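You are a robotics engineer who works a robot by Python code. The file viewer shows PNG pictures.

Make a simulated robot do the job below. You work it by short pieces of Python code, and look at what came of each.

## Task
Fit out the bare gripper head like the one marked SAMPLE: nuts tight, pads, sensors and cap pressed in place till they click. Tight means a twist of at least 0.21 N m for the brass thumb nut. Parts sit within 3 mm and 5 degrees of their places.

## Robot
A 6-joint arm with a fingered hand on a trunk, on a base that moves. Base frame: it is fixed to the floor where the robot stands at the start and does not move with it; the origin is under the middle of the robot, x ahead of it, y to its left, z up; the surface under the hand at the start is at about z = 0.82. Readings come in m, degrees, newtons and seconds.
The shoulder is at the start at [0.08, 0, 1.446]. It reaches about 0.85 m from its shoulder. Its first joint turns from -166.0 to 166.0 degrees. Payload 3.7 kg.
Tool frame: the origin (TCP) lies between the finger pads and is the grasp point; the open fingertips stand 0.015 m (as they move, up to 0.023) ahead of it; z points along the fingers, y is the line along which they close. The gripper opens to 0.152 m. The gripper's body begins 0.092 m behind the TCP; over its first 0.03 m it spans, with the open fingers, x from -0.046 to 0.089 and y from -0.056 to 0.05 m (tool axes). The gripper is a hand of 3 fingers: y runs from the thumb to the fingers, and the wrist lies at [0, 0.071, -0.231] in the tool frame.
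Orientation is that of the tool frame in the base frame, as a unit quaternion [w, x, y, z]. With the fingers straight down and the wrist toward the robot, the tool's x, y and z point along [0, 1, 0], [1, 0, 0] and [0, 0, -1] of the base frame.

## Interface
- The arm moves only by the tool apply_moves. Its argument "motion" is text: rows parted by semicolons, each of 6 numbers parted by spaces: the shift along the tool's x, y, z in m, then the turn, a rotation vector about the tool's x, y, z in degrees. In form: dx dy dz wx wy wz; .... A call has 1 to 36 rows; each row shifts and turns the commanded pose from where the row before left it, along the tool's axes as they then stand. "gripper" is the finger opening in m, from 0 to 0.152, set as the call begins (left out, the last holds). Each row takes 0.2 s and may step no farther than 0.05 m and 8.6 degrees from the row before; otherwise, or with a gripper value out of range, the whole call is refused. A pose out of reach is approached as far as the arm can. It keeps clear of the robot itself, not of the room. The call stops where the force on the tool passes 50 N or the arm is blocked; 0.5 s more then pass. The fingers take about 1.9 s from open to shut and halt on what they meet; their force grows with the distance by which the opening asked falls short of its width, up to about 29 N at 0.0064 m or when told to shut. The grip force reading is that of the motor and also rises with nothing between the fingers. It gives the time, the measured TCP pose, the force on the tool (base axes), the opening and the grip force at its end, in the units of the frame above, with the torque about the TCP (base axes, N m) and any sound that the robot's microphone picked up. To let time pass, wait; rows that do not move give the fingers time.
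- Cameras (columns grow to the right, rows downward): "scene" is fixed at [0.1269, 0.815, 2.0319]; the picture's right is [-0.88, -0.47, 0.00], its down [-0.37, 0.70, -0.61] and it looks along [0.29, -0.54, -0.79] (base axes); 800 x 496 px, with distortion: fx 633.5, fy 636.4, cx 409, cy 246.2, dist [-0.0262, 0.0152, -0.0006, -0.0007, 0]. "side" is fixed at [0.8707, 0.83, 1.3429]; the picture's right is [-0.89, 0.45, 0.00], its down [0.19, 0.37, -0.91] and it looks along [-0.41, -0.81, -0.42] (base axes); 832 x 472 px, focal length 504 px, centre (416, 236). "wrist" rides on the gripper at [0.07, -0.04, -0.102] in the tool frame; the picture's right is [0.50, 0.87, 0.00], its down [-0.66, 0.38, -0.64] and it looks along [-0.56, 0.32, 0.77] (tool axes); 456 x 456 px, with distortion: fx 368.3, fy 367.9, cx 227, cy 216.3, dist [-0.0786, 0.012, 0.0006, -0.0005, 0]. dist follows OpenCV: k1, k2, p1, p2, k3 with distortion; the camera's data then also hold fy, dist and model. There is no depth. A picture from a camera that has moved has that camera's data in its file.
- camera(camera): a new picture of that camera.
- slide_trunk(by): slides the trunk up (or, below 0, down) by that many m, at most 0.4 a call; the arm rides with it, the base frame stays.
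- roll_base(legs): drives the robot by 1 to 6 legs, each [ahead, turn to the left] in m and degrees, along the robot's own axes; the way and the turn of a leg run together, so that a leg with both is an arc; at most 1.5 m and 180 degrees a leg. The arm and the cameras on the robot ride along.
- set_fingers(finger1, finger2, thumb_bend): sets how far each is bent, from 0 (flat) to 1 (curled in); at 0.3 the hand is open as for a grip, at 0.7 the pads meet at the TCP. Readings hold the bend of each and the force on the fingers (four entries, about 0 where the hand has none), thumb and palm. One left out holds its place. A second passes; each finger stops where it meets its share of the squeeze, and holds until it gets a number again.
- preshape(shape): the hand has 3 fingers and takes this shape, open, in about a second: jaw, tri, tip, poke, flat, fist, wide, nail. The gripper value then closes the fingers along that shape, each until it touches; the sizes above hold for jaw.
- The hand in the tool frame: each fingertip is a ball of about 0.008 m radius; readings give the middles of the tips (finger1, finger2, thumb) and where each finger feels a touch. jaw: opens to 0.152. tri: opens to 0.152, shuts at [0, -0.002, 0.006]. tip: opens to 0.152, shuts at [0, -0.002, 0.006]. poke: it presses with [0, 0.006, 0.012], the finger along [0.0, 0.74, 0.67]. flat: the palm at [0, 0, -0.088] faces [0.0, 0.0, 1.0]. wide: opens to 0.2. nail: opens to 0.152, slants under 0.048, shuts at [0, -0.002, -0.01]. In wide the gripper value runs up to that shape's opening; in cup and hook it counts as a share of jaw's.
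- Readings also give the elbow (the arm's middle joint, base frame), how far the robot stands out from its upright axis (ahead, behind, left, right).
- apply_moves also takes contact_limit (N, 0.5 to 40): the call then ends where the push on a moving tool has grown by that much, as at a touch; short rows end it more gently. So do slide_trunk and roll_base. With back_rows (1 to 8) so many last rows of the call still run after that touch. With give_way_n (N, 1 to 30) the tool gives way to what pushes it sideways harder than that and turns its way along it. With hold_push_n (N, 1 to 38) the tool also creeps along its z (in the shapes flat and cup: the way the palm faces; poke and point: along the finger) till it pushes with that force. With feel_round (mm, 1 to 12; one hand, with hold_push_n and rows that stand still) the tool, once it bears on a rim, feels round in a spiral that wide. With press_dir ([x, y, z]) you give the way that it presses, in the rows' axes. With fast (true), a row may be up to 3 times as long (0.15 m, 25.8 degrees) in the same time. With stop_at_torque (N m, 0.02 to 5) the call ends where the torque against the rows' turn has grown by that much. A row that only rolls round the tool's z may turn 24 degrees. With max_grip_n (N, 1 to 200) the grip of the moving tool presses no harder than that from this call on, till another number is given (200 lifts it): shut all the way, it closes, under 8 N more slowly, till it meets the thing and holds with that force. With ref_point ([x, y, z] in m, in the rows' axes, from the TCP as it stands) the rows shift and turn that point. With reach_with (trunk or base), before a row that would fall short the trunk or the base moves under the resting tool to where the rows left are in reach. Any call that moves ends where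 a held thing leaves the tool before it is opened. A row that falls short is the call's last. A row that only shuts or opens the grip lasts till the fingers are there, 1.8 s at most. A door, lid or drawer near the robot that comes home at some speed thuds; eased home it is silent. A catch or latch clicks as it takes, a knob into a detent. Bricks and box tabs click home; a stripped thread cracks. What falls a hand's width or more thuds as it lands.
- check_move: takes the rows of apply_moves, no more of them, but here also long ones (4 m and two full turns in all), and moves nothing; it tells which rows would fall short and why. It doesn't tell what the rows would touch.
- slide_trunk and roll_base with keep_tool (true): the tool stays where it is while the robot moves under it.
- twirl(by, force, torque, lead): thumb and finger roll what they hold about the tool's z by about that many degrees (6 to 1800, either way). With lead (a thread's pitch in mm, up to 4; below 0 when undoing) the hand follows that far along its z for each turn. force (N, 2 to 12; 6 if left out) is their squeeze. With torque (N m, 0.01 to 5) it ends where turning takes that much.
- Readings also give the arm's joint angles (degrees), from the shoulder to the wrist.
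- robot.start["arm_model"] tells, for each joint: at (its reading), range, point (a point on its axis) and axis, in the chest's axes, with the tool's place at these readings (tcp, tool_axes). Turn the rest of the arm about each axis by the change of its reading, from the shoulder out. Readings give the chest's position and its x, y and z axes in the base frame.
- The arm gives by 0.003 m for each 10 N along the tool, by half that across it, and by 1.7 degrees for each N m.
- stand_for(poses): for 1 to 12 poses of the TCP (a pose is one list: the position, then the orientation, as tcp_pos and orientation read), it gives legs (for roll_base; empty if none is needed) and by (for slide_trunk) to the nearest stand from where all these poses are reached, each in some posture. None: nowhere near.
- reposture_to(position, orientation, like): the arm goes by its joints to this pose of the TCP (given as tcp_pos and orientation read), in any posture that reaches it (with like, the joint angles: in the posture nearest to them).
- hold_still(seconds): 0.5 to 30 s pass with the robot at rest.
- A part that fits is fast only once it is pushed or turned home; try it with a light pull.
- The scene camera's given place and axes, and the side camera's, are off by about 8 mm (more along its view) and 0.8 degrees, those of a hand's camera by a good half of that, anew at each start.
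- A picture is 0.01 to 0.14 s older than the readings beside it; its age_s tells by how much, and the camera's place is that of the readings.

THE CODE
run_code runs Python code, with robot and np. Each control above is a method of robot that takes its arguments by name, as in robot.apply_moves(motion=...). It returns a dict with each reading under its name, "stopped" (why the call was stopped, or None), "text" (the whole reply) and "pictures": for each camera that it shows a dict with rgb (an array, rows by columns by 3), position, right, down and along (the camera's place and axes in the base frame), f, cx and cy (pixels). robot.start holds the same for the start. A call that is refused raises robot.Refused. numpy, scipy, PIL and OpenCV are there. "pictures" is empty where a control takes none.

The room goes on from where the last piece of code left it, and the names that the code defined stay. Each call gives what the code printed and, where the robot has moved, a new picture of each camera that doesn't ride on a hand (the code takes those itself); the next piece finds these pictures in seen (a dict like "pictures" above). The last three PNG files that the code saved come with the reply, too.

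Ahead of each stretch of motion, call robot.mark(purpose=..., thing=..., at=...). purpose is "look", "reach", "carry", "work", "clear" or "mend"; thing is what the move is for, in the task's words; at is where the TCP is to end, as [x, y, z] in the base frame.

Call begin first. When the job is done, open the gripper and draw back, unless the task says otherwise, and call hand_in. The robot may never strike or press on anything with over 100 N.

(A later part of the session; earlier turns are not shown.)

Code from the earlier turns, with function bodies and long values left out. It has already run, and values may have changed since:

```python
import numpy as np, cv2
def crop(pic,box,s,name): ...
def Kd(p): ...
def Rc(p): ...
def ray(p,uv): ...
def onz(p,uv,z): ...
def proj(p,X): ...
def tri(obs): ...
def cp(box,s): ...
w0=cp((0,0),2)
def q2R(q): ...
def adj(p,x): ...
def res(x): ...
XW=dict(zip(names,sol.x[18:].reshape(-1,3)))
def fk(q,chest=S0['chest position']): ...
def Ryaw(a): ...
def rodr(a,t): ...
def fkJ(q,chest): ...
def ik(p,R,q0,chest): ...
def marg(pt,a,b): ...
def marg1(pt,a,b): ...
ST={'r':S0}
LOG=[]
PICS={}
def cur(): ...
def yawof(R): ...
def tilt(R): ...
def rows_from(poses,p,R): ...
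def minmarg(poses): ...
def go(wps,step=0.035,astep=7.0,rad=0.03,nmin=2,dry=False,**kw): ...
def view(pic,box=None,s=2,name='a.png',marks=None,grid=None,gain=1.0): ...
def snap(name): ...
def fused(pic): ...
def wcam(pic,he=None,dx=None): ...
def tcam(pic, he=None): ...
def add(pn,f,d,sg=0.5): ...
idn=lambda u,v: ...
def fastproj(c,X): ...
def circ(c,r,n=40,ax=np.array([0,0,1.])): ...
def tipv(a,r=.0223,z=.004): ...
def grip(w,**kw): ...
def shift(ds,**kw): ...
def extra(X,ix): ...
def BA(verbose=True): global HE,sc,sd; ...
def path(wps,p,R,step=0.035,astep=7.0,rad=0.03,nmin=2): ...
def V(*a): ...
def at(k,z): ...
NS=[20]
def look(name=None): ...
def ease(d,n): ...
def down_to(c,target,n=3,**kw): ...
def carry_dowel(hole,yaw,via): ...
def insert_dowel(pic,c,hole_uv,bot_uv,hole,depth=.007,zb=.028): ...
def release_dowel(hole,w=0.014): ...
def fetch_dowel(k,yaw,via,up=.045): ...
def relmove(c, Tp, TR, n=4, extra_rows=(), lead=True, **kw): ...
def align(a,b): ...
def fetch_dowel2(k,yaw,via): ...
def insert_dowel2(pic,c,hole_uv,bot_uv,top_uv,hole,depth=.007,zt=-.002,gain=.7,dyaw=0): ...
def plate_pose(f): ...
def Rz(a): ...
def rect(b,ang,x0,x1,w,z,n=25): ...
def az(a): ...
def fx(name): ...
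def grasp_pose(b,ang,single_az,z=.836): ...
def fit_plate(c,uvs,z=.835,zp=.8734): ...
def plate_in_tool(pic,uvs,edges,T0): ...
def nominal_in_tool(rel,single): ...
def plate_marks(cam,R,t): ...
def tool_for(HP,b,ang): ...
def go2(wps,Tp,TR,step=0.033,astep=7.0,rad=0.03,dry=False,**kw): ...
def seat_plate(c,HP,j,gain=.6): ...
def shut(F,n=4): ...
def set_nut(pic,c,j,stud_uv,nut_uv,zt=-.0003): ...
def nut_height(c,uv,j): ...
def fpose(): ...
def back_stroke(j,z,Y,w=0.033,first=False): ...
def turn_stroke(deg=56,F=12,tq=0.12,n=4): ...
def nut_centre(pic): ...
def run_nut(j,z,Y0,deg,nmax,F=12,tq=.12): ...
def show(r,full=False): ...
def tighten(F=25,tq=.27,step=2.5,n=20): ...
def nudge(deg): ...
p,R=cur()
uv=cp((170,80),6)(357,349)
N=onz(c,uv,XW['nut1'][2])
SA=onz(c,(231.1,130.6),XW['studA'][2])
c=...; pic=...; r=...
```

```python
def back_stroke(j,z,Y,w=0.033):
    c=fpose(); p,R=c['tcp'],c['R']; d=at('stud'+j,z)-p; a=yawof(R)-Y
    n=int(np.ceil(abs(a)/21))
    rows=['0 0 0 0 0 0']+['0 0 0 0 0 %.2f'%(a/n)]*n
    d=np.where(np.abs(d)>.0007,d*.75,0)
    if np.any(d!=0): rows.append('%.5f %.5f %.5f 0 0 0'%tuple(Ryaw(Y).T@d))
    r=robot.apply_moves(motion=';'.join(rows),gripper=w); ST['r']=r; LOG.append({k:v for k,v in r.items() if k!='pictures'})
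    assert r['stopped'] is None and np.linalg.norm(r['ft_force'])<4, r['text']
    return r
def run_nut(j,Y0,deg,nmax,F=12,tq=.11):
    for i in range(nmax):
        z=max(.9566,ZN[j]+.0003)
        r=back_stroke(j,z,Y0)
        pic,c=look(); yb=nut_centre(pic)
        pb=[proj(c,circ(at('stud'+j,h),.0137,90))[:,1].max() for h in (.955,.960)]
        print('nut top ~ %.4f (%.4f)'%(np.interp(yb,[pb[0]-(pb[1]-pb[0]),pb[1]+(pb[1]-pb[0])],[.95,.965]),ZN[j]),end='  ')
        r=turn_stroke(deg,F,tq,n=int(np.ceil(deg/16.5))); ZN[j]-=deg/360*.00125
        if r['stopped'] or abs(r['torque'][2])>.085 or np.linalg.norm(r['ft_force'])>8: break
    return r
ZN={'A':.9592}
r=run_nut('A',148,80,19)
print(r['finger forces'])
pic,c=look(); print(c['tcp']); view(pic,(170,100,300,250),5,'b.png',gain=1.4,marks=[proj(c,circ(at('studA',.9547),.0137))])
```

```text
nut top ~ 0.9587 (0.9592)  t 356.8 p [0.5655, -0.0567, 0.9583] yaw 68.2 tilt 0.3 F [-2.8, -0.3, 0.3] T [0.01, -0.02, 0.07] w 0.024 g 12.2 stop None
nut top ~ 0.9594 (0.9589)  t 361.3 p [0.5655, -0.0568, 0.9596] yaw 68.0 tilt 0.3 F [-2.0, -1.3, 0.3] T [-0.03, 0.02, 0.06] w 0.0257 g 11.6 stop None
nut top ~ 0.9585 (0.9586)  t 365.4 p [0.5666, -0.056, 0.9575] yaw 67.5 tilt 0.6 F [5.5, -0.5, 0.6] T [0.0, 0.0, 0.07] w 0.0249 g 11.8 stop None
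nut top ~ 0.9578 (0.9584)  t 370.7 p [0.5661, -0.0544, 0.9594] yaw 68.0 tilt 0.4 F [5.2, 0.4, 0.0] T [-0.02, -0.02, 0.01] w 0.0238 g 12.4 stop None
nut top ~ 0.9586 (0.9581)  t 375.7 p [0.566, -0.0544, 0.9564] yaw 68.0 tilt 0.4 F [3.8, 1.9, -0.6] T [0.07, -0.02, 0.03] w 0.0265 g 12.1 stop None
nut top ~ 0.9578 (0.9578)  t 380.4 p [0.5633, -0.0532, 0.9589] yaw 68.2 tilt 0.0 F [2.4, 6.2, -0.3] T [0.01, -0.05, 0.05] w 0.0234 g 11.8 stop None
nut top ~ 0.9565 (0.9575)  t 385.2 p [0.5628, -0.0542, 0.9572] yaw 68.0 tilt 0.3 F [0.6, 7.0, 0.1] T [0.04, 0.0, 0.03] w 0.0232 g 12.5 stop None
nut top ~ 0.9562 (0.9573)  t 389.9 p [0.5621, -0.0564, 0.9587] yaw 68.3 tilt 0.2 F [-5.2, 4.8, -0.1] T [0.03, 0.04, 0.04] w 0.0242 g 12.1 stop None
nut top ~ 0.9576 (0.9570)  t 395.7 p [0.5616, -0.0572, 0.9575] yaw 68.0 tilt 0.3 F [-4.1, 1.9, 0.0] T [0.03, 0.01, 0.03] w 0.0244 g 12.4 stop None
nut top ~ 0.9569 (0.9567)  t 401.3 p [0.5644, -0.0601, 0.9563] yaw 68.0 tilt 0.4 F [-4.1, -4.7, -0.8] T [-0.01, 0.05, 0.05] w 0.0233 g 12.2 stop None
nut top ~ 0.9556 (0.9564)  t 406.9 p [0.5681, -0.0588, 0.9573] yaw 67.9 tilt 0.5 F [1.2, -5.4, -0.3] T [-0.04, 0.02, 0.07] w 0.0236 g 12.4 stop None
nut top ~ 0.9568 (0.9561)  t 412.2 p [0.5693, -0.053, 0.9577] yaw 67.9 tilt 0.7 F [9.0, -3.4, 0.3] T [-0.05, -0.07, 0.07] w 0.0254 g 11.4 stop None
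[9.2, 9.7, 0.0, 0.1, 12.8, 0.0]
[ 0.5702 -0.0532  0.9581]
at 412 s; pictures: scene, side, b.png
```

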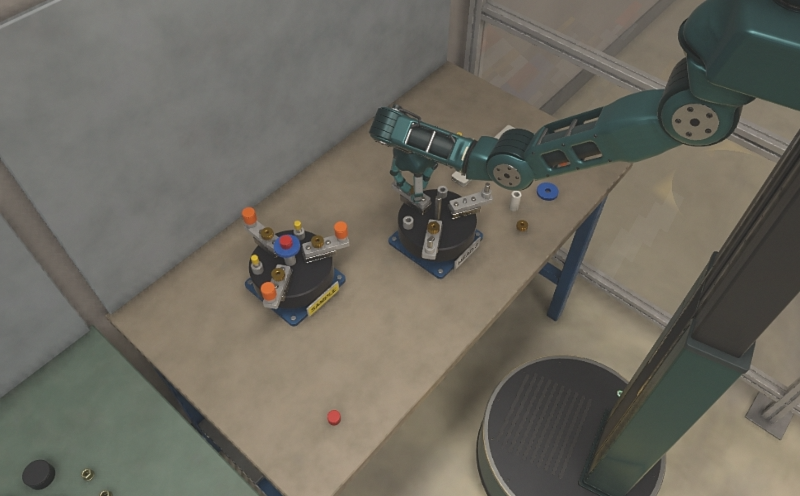

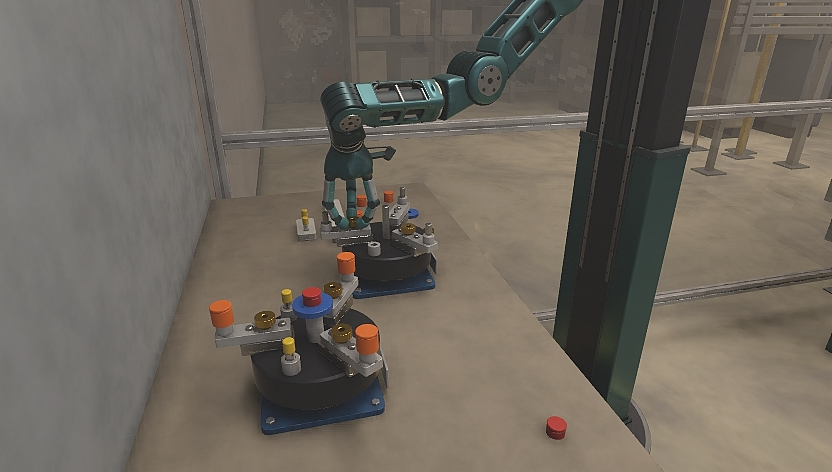

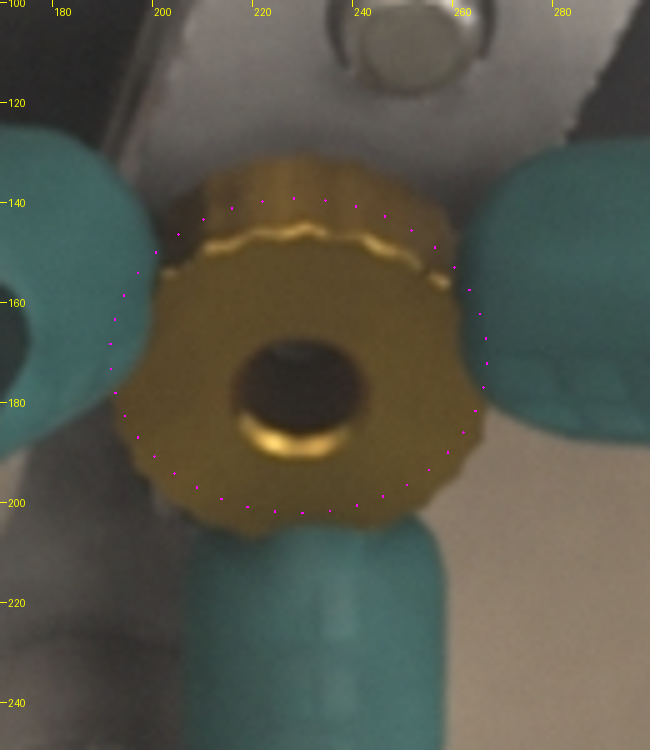

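```python
for l in LOG[-26:]:
    pf,_,_=fkJ(l['joint angles'],l['chest position'])
    print(l['time_s'],np.round((np.array(l['tcp_pos'])-XW['studA'])[:2]*1000,1),np.round((pf-XW['studA'])[:2]*1000,1),'yaw %.0f'%yawof(q2R(l['orientation'])),l['ft_force'],l['width'],np.round(np.linalg.norm(np.array(l['fingertips'])[:,:2],axis=1)*1000,1),l['robot x, y, heading'])
```

```text
350.7 [ 1.9 -2.4] [-0.8 -1.8] yaw 147 [-0.3, 0.3, 0.3] 0.0228 [18.9 20.9 19. ] [0.002, -0.0005, 0.1]
352.2 [-0.1 -2.2] [-0.6 -0.6] yaw 69 [-1.0, 2.4, 0.5] 0.0228 [19.4 20.9 17.9] [0.002, -0.0005, 0.1]
354.5 [ 1.8 -1.4] [ 1. -1.] yaw 148 [0.3, -0.3, 0.2] 0.033 [23.6 24.  25.1] [0.002, -0.0005, 0.1]
356.8 [ 0.8 -1.5] [-0.3 -1.8] yaw 68 [-2.8, -0.3, 0.3] 0.024 [20.4 19.2 18.1] [0.002, -0.0005, 0.1]
359.0 [ 1.7 -0.4] [ 1.6 -0.4] yaw 148 [-0.5, 0.5, 0.4] 0.0335 [24.4 23.9 23.7] [0.002, -0.0005, 0.1]
361.3 [ 0.8 -1.6] [ 1.  -1.2] yaw 68 [-2.0, -1.3, 0.3] 0.0257 [21.1 18.  18.4] [0.002, -0.0005, 0.1]
363.6 [0.4 0.8] [-0.   1.5] yaw 148 [-0.7, 0.2, 0.1] 0.0331 [22.9 23.  23.1] [0.002, -0.0005, 0.1]
365.4 [ 1.9 -0.8] [3.2 0.3] yaw 68 [5.5, -0.5, 0.6] 0.0249 [19.6 17.1 20.3] [0.002, -0.0005, 0.1]
368.1 [-0.6  1. ] [-0.7  0.4] yaw 148 [0.3, 1.0, -0.3] 0.0324 [24.2 24.4 24.8] [0.002, -0.0005, 0.1]
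370.7 [1.4 0.8] [ 1.2 -0. ] yaw 68 [5.2, 0.4, 0.0] 0.0238 [17.2 18.7 21. ] [0.002, -0.0005, 0.1]
373.6 [-2.6  0.4] [-1.8  0.8] yaw 149 [0.0, -0.2, -0.4] 0.0325 [23.8 23.7 24.7] [0.002, -0.0005, 0.1]
375.7 [1.3 0.8] [0.1 1.7] yaw 68 [3.8, 1.9, -0.6] 0.0265 [17.9 17.9 21.3] [0.002, -0.0005, 0.1]
378.3 [-1.9 -0.7] [-2.5 -0.7] yaw 149 [-0.5, 0.6, 0.1] 0.0339 [22.2 22.7 23.7] [0.002, -0.0005, 0.1]
380.4 [-1.4  2. ] [-0.1  2.5] yaw 68 [2.4, 6.2, -0.3] 0.0234 [17.3 19.4 20.4] [0.002, -0.0005, 0.1]
383.3 [-2.8 -2.6] [-2.4 -3.9] yaw 148 [-0.7, -0.6, 0.5] 0.0333 [23.9 24.8 24.7] [0.002, -0.0005, 0.1]
385.2 [-1.9  1. ] [-2.6  2.3] yaw 68 [0.6, 7.0, 0.1] 0.0232 [16.6 21.8 20. ] [0.002, -0.0005, 0.1]
387.8 [-0.7 -3.5] [-1.6 -4.3] yaw 148 [-0.7, 0.0, 0.8] 0.0345 [24.5 25.9 25.8] [0.002, -0.0005, 0.1]
389.9 [-2.6 -1.2] [-3.1 -0.2] yaw 68 [-5.2, 4.8, -0.1] 0.0242 [18.1 23.5 16.8] [0.0019, -0.0005, 0.1]
393.6 [ 1.9 -3.1] [ 0.8 -2.5] yaw 148 [0.1, -0.3, -0.3] 0.0336 [23.6 25.5 24.8] [0.002, -0.0005, 0.1]
395.7 [-3.1 -2. ] [-2.2 -1.9] yaw 68 [-4.1, 1.9, 0.0] 0.0244 [17.9 22.2 16.8] [0.0019, -0.0005, 0.1]
398.8 [ 4.  -2.4] [ 4.3 -1.1] yaw 148 [0.2, 0.1, 0.2] 0.0335 [24.1 24.6 25.4] [0.002, -0.0005, 0.1]
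401.3 [-0.3 -4.9] [-1.3 -5.3] yaw 68 [-4.1, -4.7, -0.8] 0.0233 [22.  19.8 15.8] [0.0019, -0.0005, 0.1]
404.6 [5.2 2. ] [3.5 1.6] yaw 148 [0.0, -0.4, -0.5] 0.0352 [25.9 25.1 24.9] [0.002, -0.0005, 0.1]
406.9 [ 3.4 -3.6] [ 4.9 -3.8] yaw 68 [1.2, -5.4, -0.3] 0.0236 [23.7 15.9 18.3] [0.002, -0.0005, 0.1]
410.2 [2.6 4.7] [0.9 5.1] yaw 149 [0.6, -0.1, 0.4] 0.0325 [26.  24.4 23.7] [0.002, -0.0005, 0.1]
412.2 [4.6 2.2] [6.1 1.3] yaw 68 [9.0, -3.4, 0.3] 0.0254 [20.2 14.2 21.7] [0.0021, -0.0005, 0.1]
at 412 s; pictures: none, as the robot has not moved
```

```python
FREE={'A':wcam(PICS['w%d'%(NS[0]-1)])['tcp'].copy()}; print(FREE['A']-XW['studA'])
def back_stroke(j,z,Y,w=0.033):
    p,R=cur(); d=at('stud'+j,z)-FREE[j]; a=yawof(R)-Y
    n=int(np.ceil(abs(a)/21))
    rows=['0 0 0 0 0 0']+['0 0 0 0 0 %.2f'%(a/n)]*n
    d=np.where(np.abs(d)>.0009,d*.85,0)
    if np.any(d!=0): rows.insert(1,'%.5f %.5f %.5f 0 0 0'%tuple(R.T@d))
    r=robot.apply_moves(motion=';'.join(rows),gripper=w); ST['r']=r; LOG.append({k:v for k,v in r.items() if k!='pictures'})
    assert r['stopped'] is None and np.linalg.norm(r['ft_force'])<4, r['text']
    FREE[j]=fpose()['tcp'].copy(); print('free',np.round((FREE[j]-at('stud'+j,z))*1000,1),end=' ')
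    return r
r=back_stroke('A',.9566,148,w=.04)
r=turn_stroke(80,12,.11,5); ZN['A']-=.00028
if not r['stopped'] and r['torque'][2]<.085: r=run_nut('A',148,80,8)
print(r['finger forces'])
pic,c=look(); print(c['tcp']); view(pic,(170,100,300,250),5,'b.png',gain=1.4,marks=[proj(c,circ(at('studA',.9547),.0137))])
```

```text
[0.0016 0.0056 0.0104]
free [ 0.5 -0.8  0.1] t 418.9 p [0.5644, -0.0567, 0.9553] yaw 68.6 tilt 0.3 F [0.2, -2.9, 0.4] T [-0.06, 0.01, 0.04] w 0.0207 g 9.3 stop None
free [-0.7 -0.5 -0.7] nut top ~ 0.9554 (0.9556)  t 424.4 p [0.5653, -0.0548, 0.9552] yaw 67.5 tilt 0.3 F [2.6, 2.2, 0.6] T [0.0, -0.03, 0.06] w 0.0242 g 12.4 stop None
free [-0.7 -0.5  0.6] nut top ~ 0.9555 (0.9553)  t 428.8 p [0.5644, -0.0561, 0.9553] yaw 68.4 tilt 0.2 F [1.6, -0.3, 0.6] T [0.02, 0.02, 0.03] w 0.0239 g 11.9 stop None
free [-0.6 -0.3 -0.3] nut top ~ 0.9548 (0.9550)  t 432.8 p [0.5641, -0.0539, 0.9563] yaw 67.6 tilt 0.3 F [-0.2, 2.1, -0.3] T [0.03, 0.03, 0.0] w 0.0244 g 11.4 stop None
free [-0.7 -0.3 -0.3] nut top ~ 0.9543 (0.9548)  t 436.9 p [0.5652, -0.0548, 0.9563] yaw 68.2 tilt 0.3 F [2.2, 2.5, 0.4] T [0.01, 0.01, 0.02] w 0.023 g 12.0 stop None
free [ 0.3 -0.6  1.4] nut top ~ 0.9556 (0.9545)  t 441.4 p [0.564, -0.0565, 0.9559] yaw 68.0 tilt 0.3 F [3.8, 1.4, 0.6] T [0.04, -0.07, 0.06] w 0.0242 g 11.8 stop None
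free [-1.1  0.4 -0.7] nut top ~ 0.9547 (0.9542)  t 446.2 p [0.5636, -0.0541, 0.9541] yaw 81.7 tilt 0.2 F [4.3, 0.6, -0.5] T [0.01, 0.01, -0.2] w 0.0253 g 12.2 stop stopped in row 6: the torque grew by the amount asked; the commanded pose is now the measured one
[9.0, 11.2, 0.0, 0.0, 10.6, 0.0]
[ 0.564  -0.0543  0.9543]
at 446 s; pictures: scene, side, b.png
```

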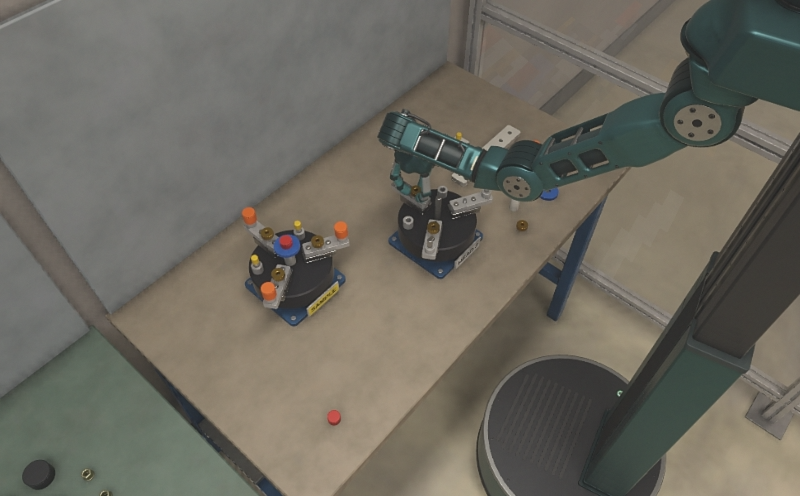

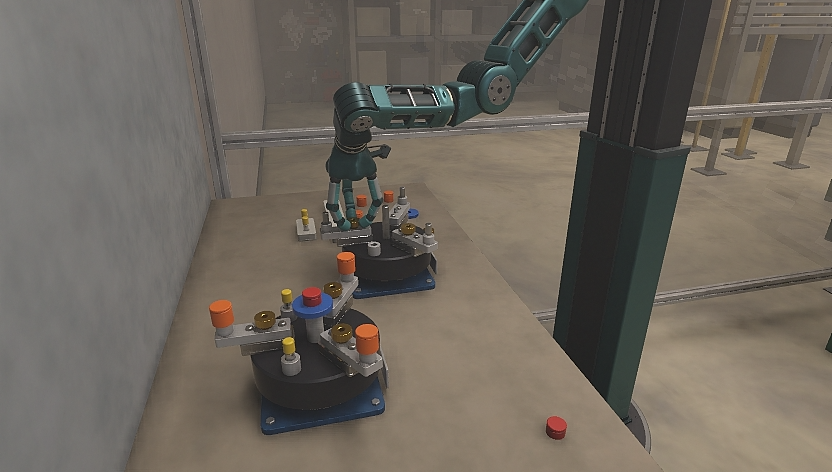

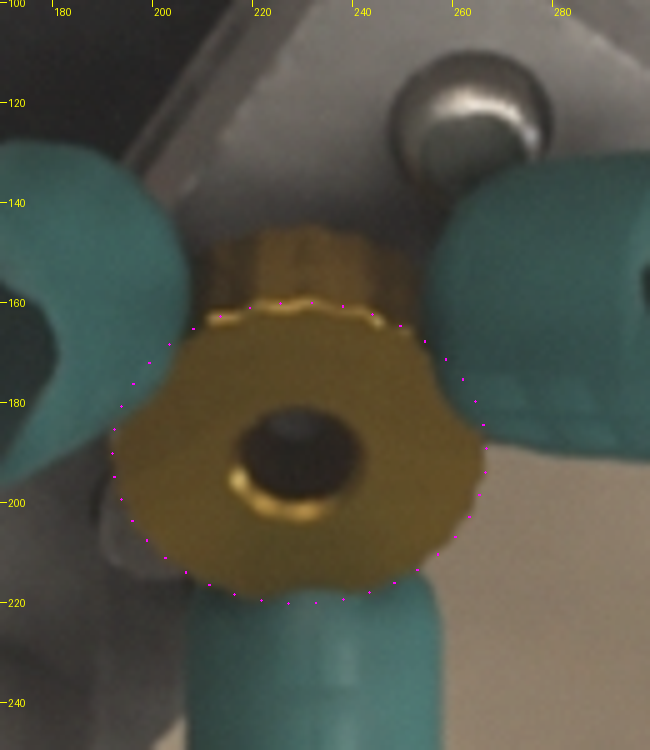

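```python
FREE['A']=c['tcp'].copy()
r=back_stroke('A',.9566,103)
def finish_nut(maxdeg=33):
    y0=yawof(cur()[1])
    r=tighten(25,.25,2.5,int(maxdeg/2.5)-3)
    while r['torque'][2]<.275 and y0-yawof(cur()[1])<maxdeg-2:
        r=nudge(float(np.clip((.31-r['torque'][2])/.028,2,6)))
    print(r['finger forces'],r.get('touch')); return r
r=finish_nut(35)
pic,c=look(); print(c['tcp']); view(pic,(170,100,300,250),5,'b.png',gain=1.4,marks=[proj(c,circ(at('studA',.9547),.0137))])
```

```text
free [-0.3 -0.3 -0.1] t 450.2 p [0.5644, -0.0538, 0.9546] yaw 97.3 tilt 0.1 F [-0.7, -0.7, -0.1] T [0.03, 0.0, 0.2] w 0.0249 g 25.4 stop stopped in row 7: the torque grew by the amount asked; the commanded pose is now the measured one
    {'touch': [[0.0115, 0.0078, 0.005], [-0.0125, 0.0056, 0.0052], [-0.0002, -0.0143, 0.0049]]}
[20.9, 23.4, 0.0, 0.1, 22.9, 0.0] [[0.0149, 0.0092, 0.005], [-0.0177, 0.0092, 0.0068], [-0.0004, -0.0194, 0.0048]]
t 450.9 p [0.5645, -0.0538, 0.9545] yaw 93.7 tilt 0.2 F [0.5, -0.4, 0.2] T [0.0, 0.0, 0.3] w 0.0249 g 25.3 stop None
[22.6, 23.6, 0.1, 0.1, 22.3, 0.1] [[0.0106, 0.007, 0.0049], [-0.0134, 0.0075, 0.0063], [0.0006, -0.0143, 0.0056]]
[ 0.5642 -0.0542  0.9556]
at 451 s; pictures: scene, side, b.png
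```

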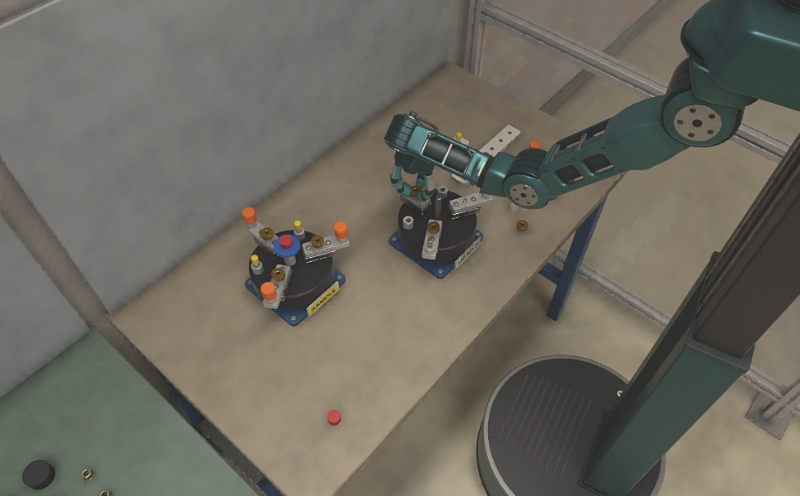

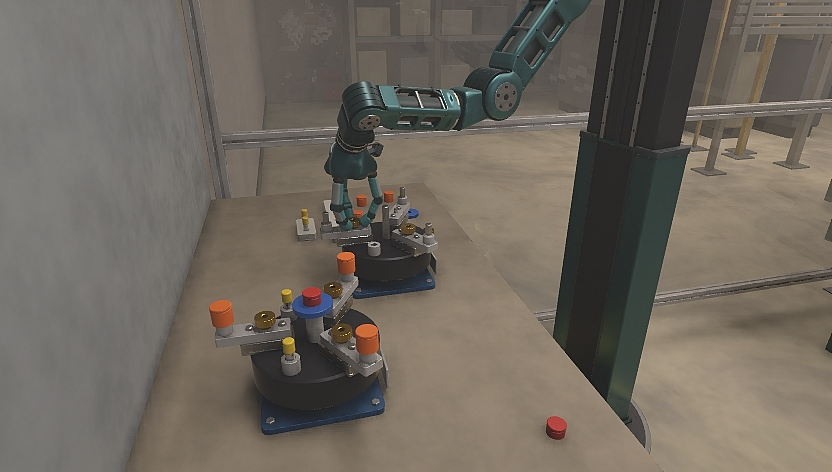

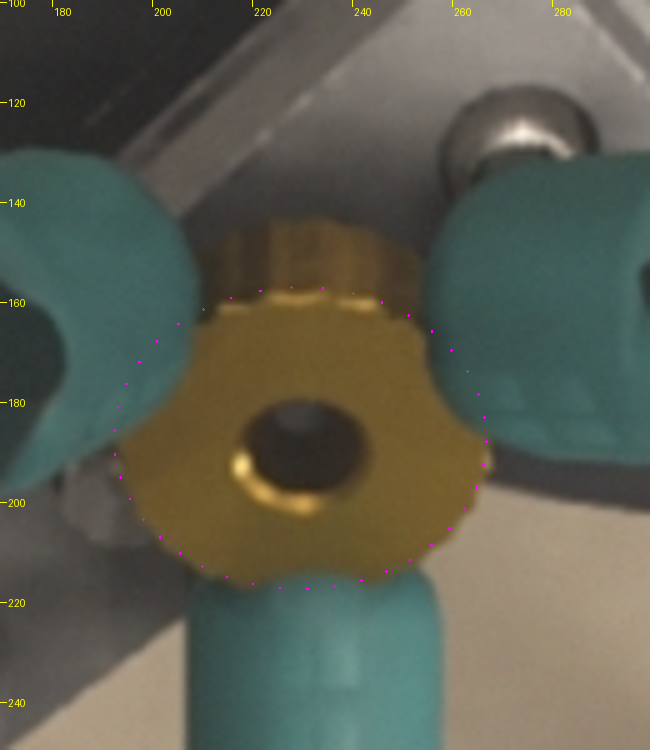

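```python
robot.mark(purpose='clear',thing='brass thumb nut',at=list(at('studA',1.01)))
r=grip(0.042)
robot.mark(purpose='reach',thing='brass thumb nut',at=list(XW['nut3']))
p,R=cur()
r=go([(p+[0,0,.055],95),(V(.40,-.155,1.012),100),(at('nut3',.995),100),(at('nut3',.88),100)],rad=[.018,.03,.03],step=.035)
pic,c=look(); print(pic['name'],XW['nut3']-c['tcp'])
view(pic,name='a.png',marks=[proj(c,circ(XW['nut3'],.0137))]+[proj(c,XW[k]) for k in ('spacer','H_b3','H_b4','disc','pad1')],gain=1.2)
view(pic,(170,80,300,200),6,'b.png',gain=1.1,marks=[proj(c,circ(XW['nut3'],.0137)),proj(c,circ(XW['nut3'],.005))])
```

```text
t 452.0 p [0.5644, -0.0538, 0.9545] yaw 93.2 tilt 0.2 F [-0.3, -0.8, 1.0] T [-0.01, 0.01, -0.01] w 0.0438 g 0.1 stop None
t 455.6 p [0.3274, -0.1743, 0.8823] yaw 99.6 tilt 0.1 F [-1.2, 0.3, -0.3] T [-0.01, 0.03, -0.03] w 0.0435 g 0.1 stop None
w117 [ 0.0022  0.0002 -0.044 ]
at 456 s; pictures: scene, side, a.png, b.png
```

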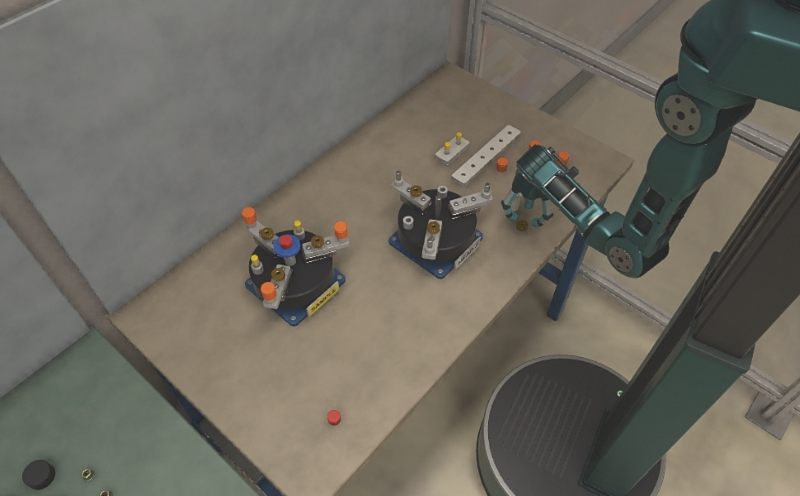

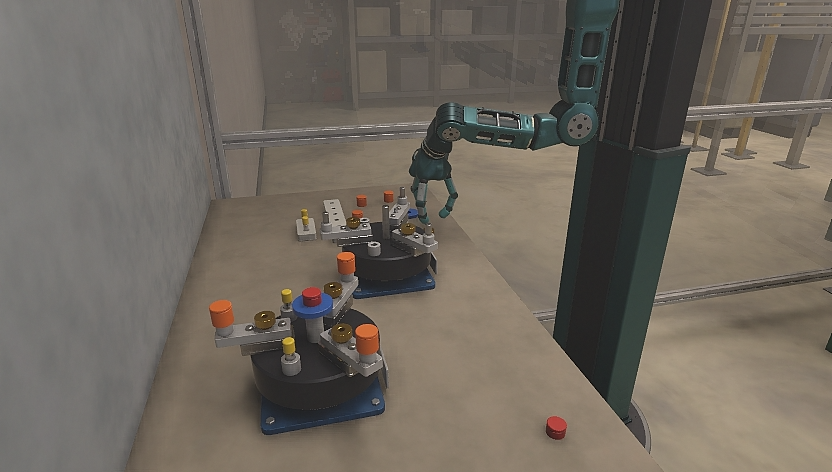

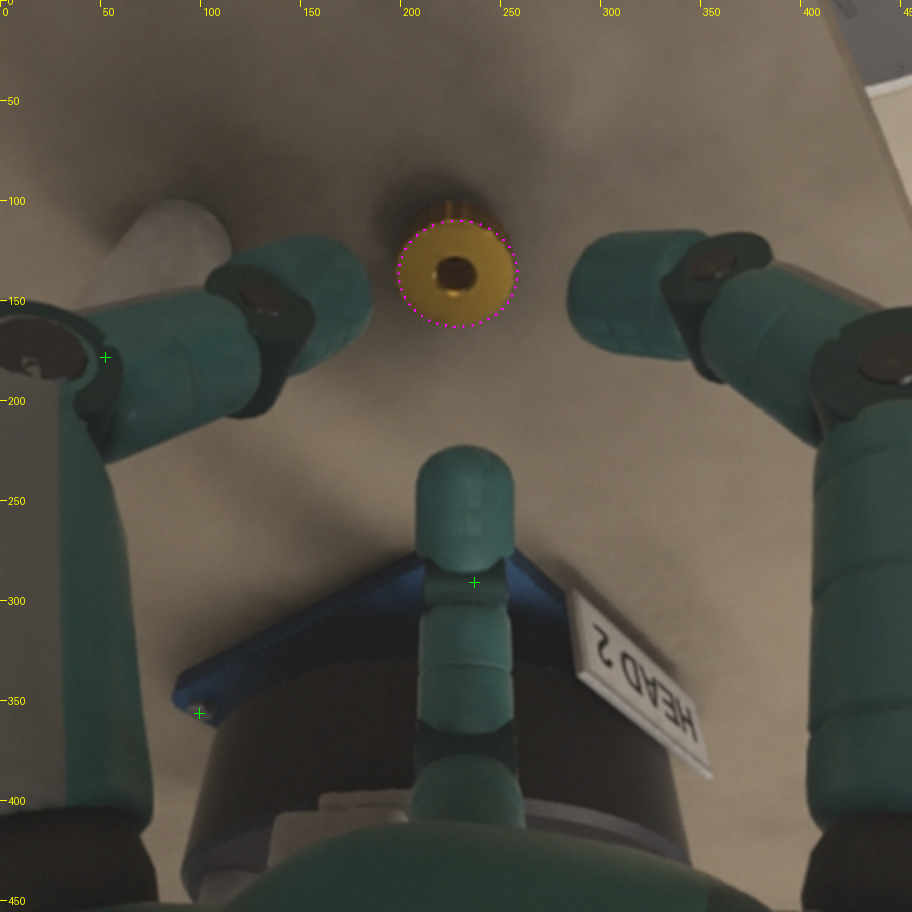

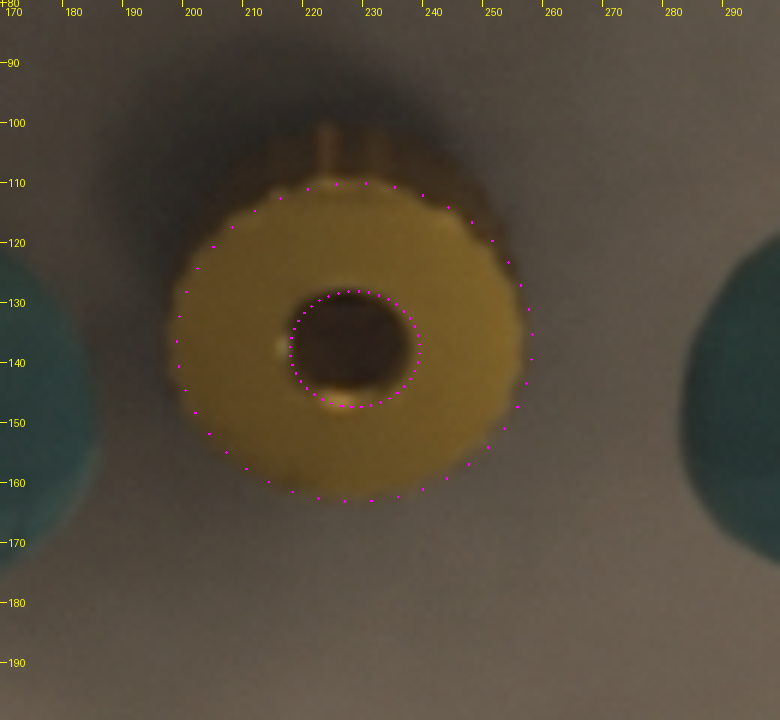

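```python
uv=cp((170,80),6)(346,345); add(pic['name'],idn,{'nut3':uv},0.3)
N=onz(c,uv,XW['nut3'][2]); print(N)
r=down_to(c,N+[0,0,.0005],4)
zt=N[2]-fpose()['tcp'][2]
r=shut(12,2)
assert r['finger_force']>7
robot.mark(purpose='carry',thing='brass thumb nut',at=list(at('studB',.961)))
p,R=cur()
r=go([(p+[0,0.005,.17],116),(at('studB',1.015),147),(at('studB',.993),147)],rad=[.06,.012],step=.035)
pic,c=look(); print(pic['name'],XW['studB']-c['tcp'],zt)
view(pic,(170,80,300,230),6,'b.png',gain=1.2,marks=[proj(c,circ(XW['studB'],.0032)),proj(c,circ(at('studB',.9378),.0054))])
print(minmarg([(at('studB',.9585),Ryaw(a)) for a in (148,130,110,90,80,75,70,66)]))
```

```text
[ 0.33   -0.175   0.8386]
t 456.8 p [0.3303, -0.1755, 0.8373] yaw 99.6 tilt 0.1 F [-0.1, 0.0, 0.2] T [0.01, -0.01, 0.01] w 0.0435 g 0.1 stop None
t 459.0 p [0.3309, -0.1768, 0.8388] yaw 99.6 tilt 0.1 F [-0.3, 0.3, -0.3] T [0.01, 0.02, 0.02] w 0.0261 g 12.2 stop None
[[0.0166, 0.0103, 0.005], [-0.0155, 0.0093, 0.0056], [0.0006, -0.0201, 0.0048]] [10.1, 10.5, 0.1, 0.0, 10.5, 0.0]
t 462.1 p [0.4578, -0.09, 0.9934] yaw 147.1 tilt 0.2 F [0.5, -0.5, -1.1] T [-0.01, -0.01, 0.01] w 0.026 g 11.9 stop None
w118 [-0.0019 -0.0012 -0.0461] 0.0007859766082009001
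[13, 32, 23, 12, 6, 3, 1, -1]
at 462 s; pictures: scene, side, b.png
```

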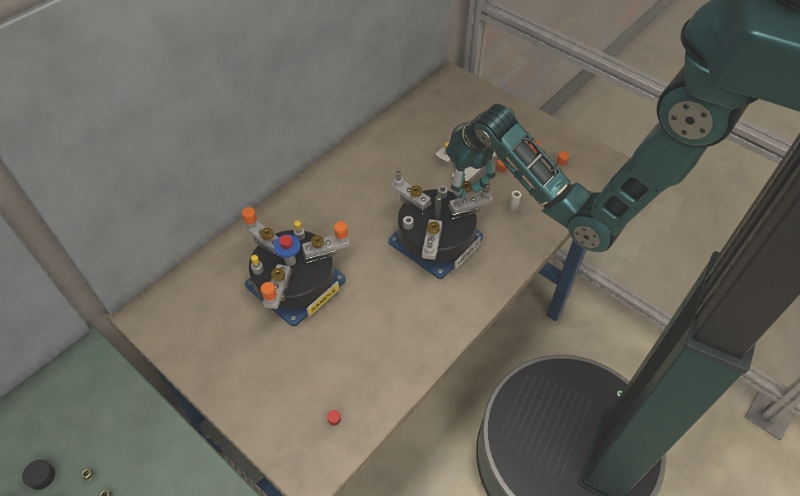

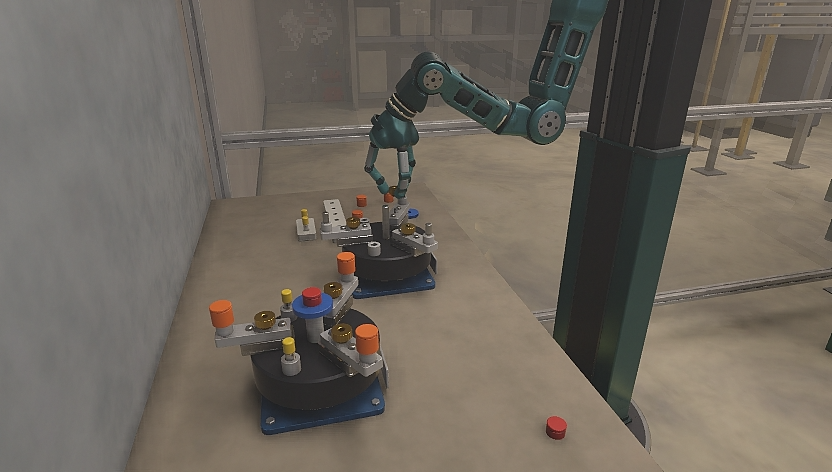

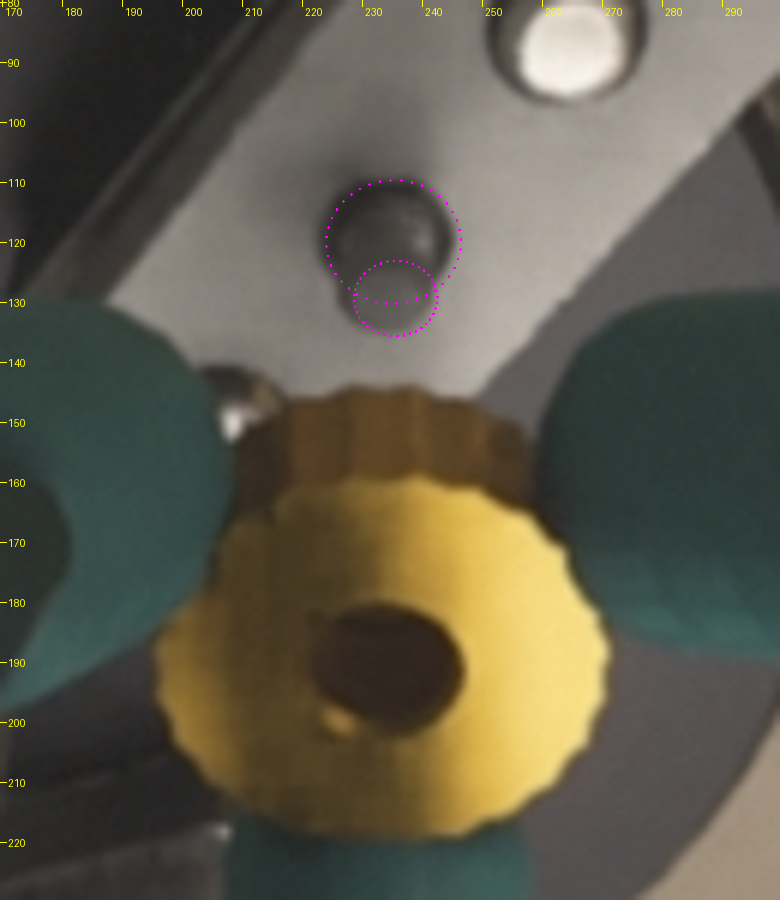

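```python
add(pic['name'],idn,{'studB':(234.4,129.3)},0.4)
r=set_nut(pic,c,'B',(234.4,129.3),(233.4,191.4),zt=-.0008)
pic,c=look(); print(c['tcp'])
view(pic,(170,100,300,250),5,'a.png',gain=1.2,marks=[proj(c,circ(at('studB',.9547),.0137))])
assert r['stopped'] and c['tcp'][2]<.9615
robot.mark(purpose='work',thing='brass thumb nut',at=list(at('studB',.956)))
FREE['B']=c['tcp'].copy(); ZN['B']=.9595
r=show(robot.apply_moves(motion=';'.join(['0 0 0.0001 0 0 13.8']*5),stop_at_torque=.12))
assert r['stopped'] is None
r=run_nut('B',148,70,10)
pic,c=look(); print(c['tcp']); view(pic,(170,100,300,250),5,'b.png',gain=1.4,marks=[proj(c,circ(at('studB',.9547),.0137))])
```

```text
nut in tool [ 0.0005  0.0001 -0.0008]
offset [-0.001  -0.0009 -0.0263]
t 465.7 p [0.4576, -0.0906, 0.9589] yaw 147.1 tilt 0.3 F [0.3, -0.6, 1.0] T [0.02, 0.02, -0.02] w 0.026 g 12.3 stop stopped in row 14: the force on the tool changed by as much as was asked; the commanded pose now lies on the row's line, as far along as the tool got
[10.1, 9.3, 0.0, 0.0, 10.8, 0.0]
[ 0.4568 -0.0897  0.9589]
t 467.2 p [0.4575, -0.0903, 0.9587] yaw 78.1 tilt 0.3 F [2.3, -2.2, 0.6] T [-0.03, -0.01, 0.05] w 0.0269 g 11.3 stop None
free [-0.4  0.4 -1.1] nut top ~ 0.9593 (0.9595)  t 471.2 p [0.456, -0.0886, 0.9582] yaw 77.9 tilt 0.2 F [0.2, 5.5, -0.6] T [0.03, 0.01, -0.02] w 0.0277 g 12.3 stop None
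free [-0.4 -0.3 -0.9] nut top ~ 0.9578 (0.9593)  t 475.6 p [0.4558, -0.0897, 0.9571] yaw 78.1 tilt 0.2 F [1.1, 0.8, 0.7] T [0.01, 0.01, 0.03] w 0.0282 g 8.4 stop None
free [ 1.   0.4 -1.1] nut top ~ 0.9582 (0.9590)  t 479.4 p [0.4554, -0.0906, 0.9568] yaw 78.2 tilt 0.4 F [1.1, -2.0, -0.5] T [-0.01, -0.01, 0.0] w 0.0228 g 8.7 stop None
free [-2.   0.5  0.7] nut top ~ 0.9592 (0.9588)  t 483.8 p [0.4553, -0.0894, 0.96] yaw 77.5 tilt 0.1 F [3.5, 0.2, 0.4] T [-0.06, -0.02, 0.04] w 0.0221 g 12.3 stop None
free [ 1.   0.7 -0.5] nut top ~ 0.9587 (0.9585)  t 488.9 p [0.4564, -0.0921, 0.9576] yaw 78.1 tilt 0.2 F [0.7, -1.1, -0.1] T [0.01, -0.06, 0.04] w 0.0234 g 12.3 stop None
free [-1.5  0.6 -1.7] nut top ~ 0.9577 (0.9583)  t 493.9 p [0.4559, -0.0885, 0.9558] yaw 78.6 tilt 0.3 F [0.8, 1.6, 0.6] T [0.05, 0.0, 0.06] w 0.025 g 12.5 stop None
free [0.5 0.  0.8] nut top ~ 0.9575 (0.9580)  t 498.1 p [0.4567, -0.0897, 0.9575] yaw 77.3 tilt 0.1 F [1.7, -0.1, -0.5] T [0.0, 0.01, 0.02] w 0.0249 g 10.3 stop None
free [1.2 0.4 0.1] nut top ~ 0.9575 (0.9578)  t 502.8 p [0.4567, -0.0903, 0.9568] yaw 78.3 tilt 0.2 F [4.0, -1.6, 0.1] T [-0.01, -0.02, 0.09] w 0.0248 g 11.6 stop None
[ 0.4565 -0.0896  0.958 ]
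at 503 s; pictures: scene, side, a.png, b.png
```

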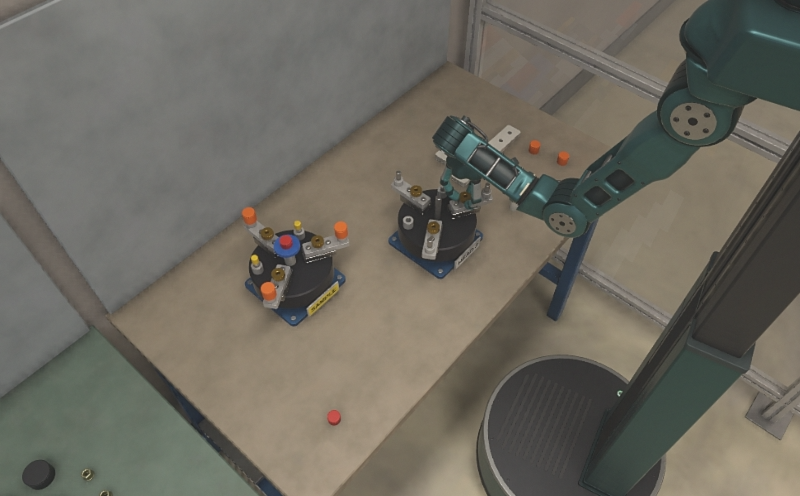

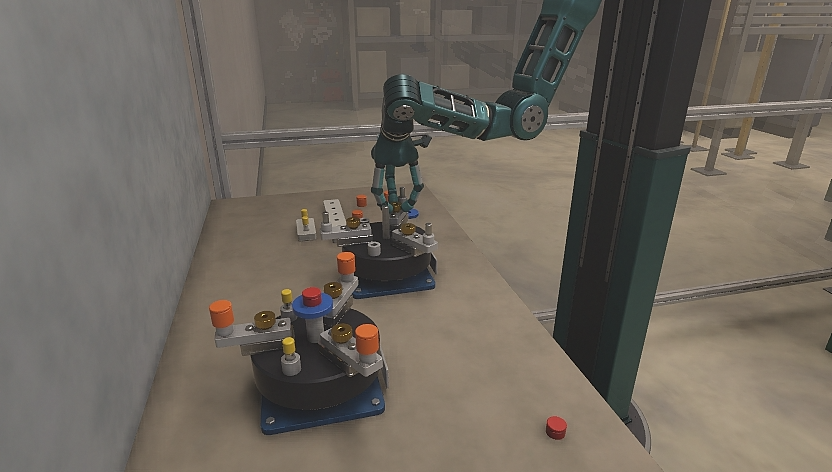

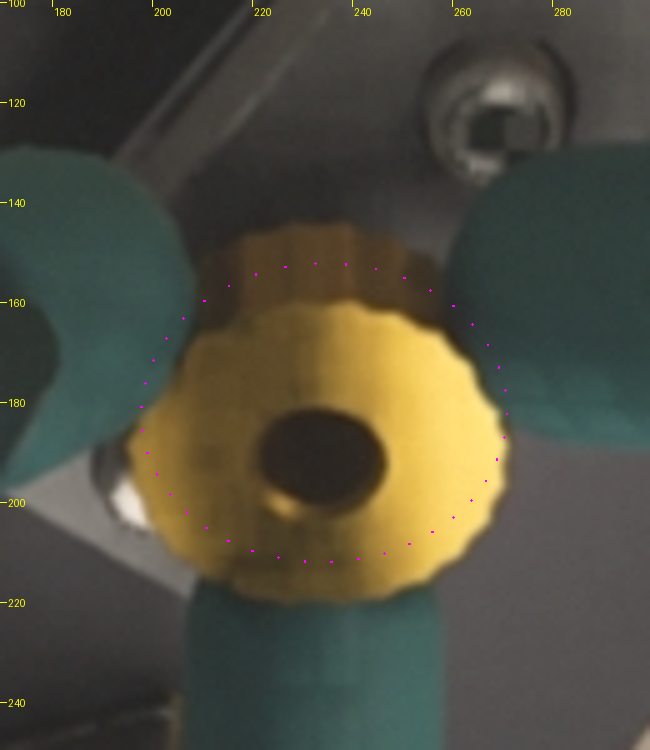

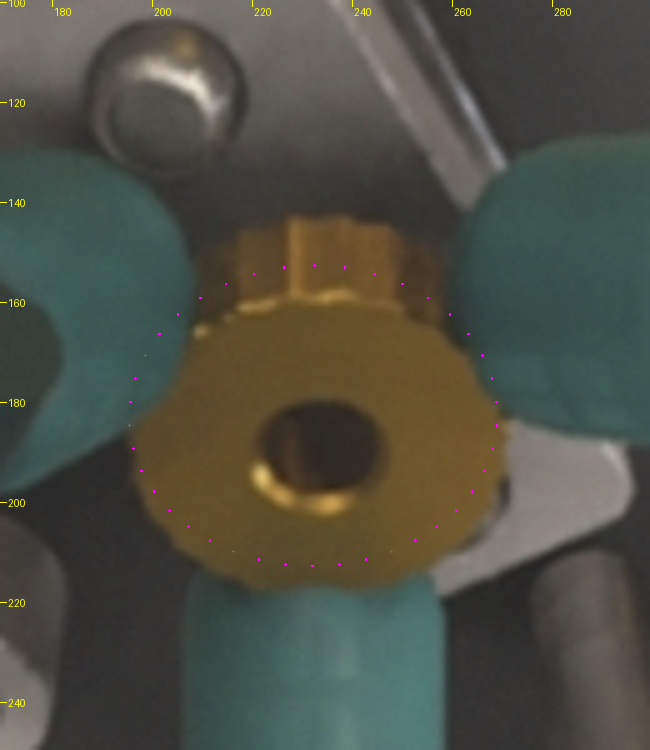

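```python
def run_nut(j,Y0,deg,nmax,F=12,tq=.12,per=16.5,lim=.115):
    for i in range(nmax):
        z=max(.9566,ZN[j]+.0003)
        r=back_stroke(j,z,Y0)
        pic,c=look(); yb=nut_centre(pic)
        pb=[proj(c,circ(at('stud'+j,h),.0137,90))[:,1].max() for h in (.955,.960)]
        print('nut %.4f (%.4f)'%(np.interp(yb,[pb[0]-(pb[1]-pb[0]),pb[1]+(pb[1]-pb[0])],[.95,.965]),ZN[j]),end='  ')
        r=turn_stroke(deg,F,tq,n=int(np.ceil(deg/per))); ZN[j]-=deg/360*.00125
        if r['stopped'] or abs(r['torque'][2])>lim or np.linalg.norm(r['ft_force'])>8: return r,True
    return r,False
r,hit=run_nut('B',148,70,12)
if not hit: r,hit=run_nut('B',148,70,5,per=7,lim=.095)
pic,c=look(); print(c['tcp']); view(pic,(170,100,300,250),5,'b.png',gain=1.4,marks=[proj(c,circ(at('studB',.9547),.0137))])
```

```text
free [-0.3  0.6 -0.3] nut 0.9572 (0.9576)  t 507.6 p [0.456, -0.0895, 0.9576] yaw 77.8 tilt 0.1 F [3.5, -1.9, 0.0] T [0.01, -0.04, 0.03] w 0.0233 g 10.8 stop None
free [-0.5  0.6  1.1] nut 0.9576 (0.9573)  t 511.9 p [0.4559, -0.0904, 0.9566] yaw 78.1 tilt 0.4 F [2.3, 0.5, 0.1] T [-0.07, 0.05, 0.05] w 0.0233 g 11.6 stop None
free [ 0.1  0.9 -0.6] nut 0.9567 (0.9571)  t 516.8 p [0.457, -0.0903, 0.9567] yaw 77.8 tilt 0.4 F [4.7, -1.1, 0.0] T [-0.01, 0.02, 0.02] w 0.0249 g 12.5 stop None
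free [-0.4 -0.7 -0.2] nut 0.9556 (0.9568)  t 521.5 p [0.4558, -0.09, 0.9547] yaw 78.2 tilt 0.3 F [1.2, 3.5, 0.0] T [0.0, -0.02, 0.02] w 0.0246 g 11.6 stop None
free [-0.1 -0.2  0.8] nut 0.9570 (0.9566)  t 526.0 p [0.4551, -0.0897, 0.9554] yaw 78.2 tilt 0.2 F [2.0, 1.0, 0.8] T [0.01, -0.03, -0.01] w 0.0256 g 11.6 stop None
free [ 0.8  0.2 -0.6] nut 0.9552 (0.9563)  t 530.3 p [0.4561, -0.0898, 0.9552] yaw 77.6 tilt 0.3 F [-0.2, 1.1, 0.3] T [-0.02, 0.04, 0.07] w 0.0245 g 12.4 stop None
free [-0.2 -0.3 -0.6] nut 0.9552 (0.9561)  t 534.7 p [0.4557, -0.0892, 0.9557] yaw 78.5 tilt 0.1 F [-0.6, 3.5, 0.0] T [0.03, -0.01, 0.03] w 0.0222 g 11.7 stop None
free [ 0.5 -0.8 -1. ] nut 0.9549 (0.9559)  t 539.1 p [0.4554, -0.0891, 0.9551] yaw 77.8 tilt 0.0 F [1.9, 1.8, 0.3] T [0.02, -0.01, 0.06] w 0.0252 g 11.7 stop None
free [-0.9  0.4  0. ] nut 0.9566 (0.9556)  t 543.6 p [0.4554, -0.0892, 0.9544] yaw 78.2 tilt 0.3 F [0.2, 3.6, 0.2] T [0.0, -0.03, 0.01] w 0.0264 g 12.3 stop None
free [ 0.8 -0.6  0.9] nut 0.9552 (0.9554)  t 548.5 p [0.4567, -0.09, 0.9574] yaw 78.2 tilt 0.1 F [-0.6, 1.7, -0.4] T [0.05, 0.0, 0.02] w 0.0264 g 8.3 stop None
free [-0.9 -0.2 -0.9] nut 0.9539 (0.9551)  t 553.2 p [0.456, -0.0893, 0.9547] yaw 77.7 tilt 0.2 F [-0.9, 1.5, 0.8] T [0.01, 0.01, 0.02] w 0.023 g 12.6 stop None
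free [ 0.5  0.4 -1.1] nut 0.9549 (0.9549)  t 557.8 p [0.455, -0.0911, 0.9535] yaw 78.2 tilt 0.3 F [-4.2, 2.7, -0.4] T [0.02, 0.0, 0.03] w 0.0244 g 12.3 stop None
free [-0.2 -1.8  1.1] nut 0.9534 (0.9546)  t 564.2 p [0.4558, -0.0907, 0.956] yaw 78.1 tilt 0.3 F [-2.5, -1.5, -0.2] T [-0.04, 0.0, 0.03] w 0.0258 g 12.4 stop None
free [ 0.8  0.3 -0.4] nut 0.9526 (0.9544)  t 570.1 p [0.4572, -0.0898, 0.9541] yaw 90.2 tilt 0.2 F [0.0, -0.5, 0.0] T [-0.03, 0.01, 0.09] w 0.0233 g 12.7 stop stopped in row 10: the torque grew by the amount asked; the commanded pose is now the measured one
[ 0.4569 -0.0901  0.9549]
at 570 s; pictures: scene, side, b.png
```

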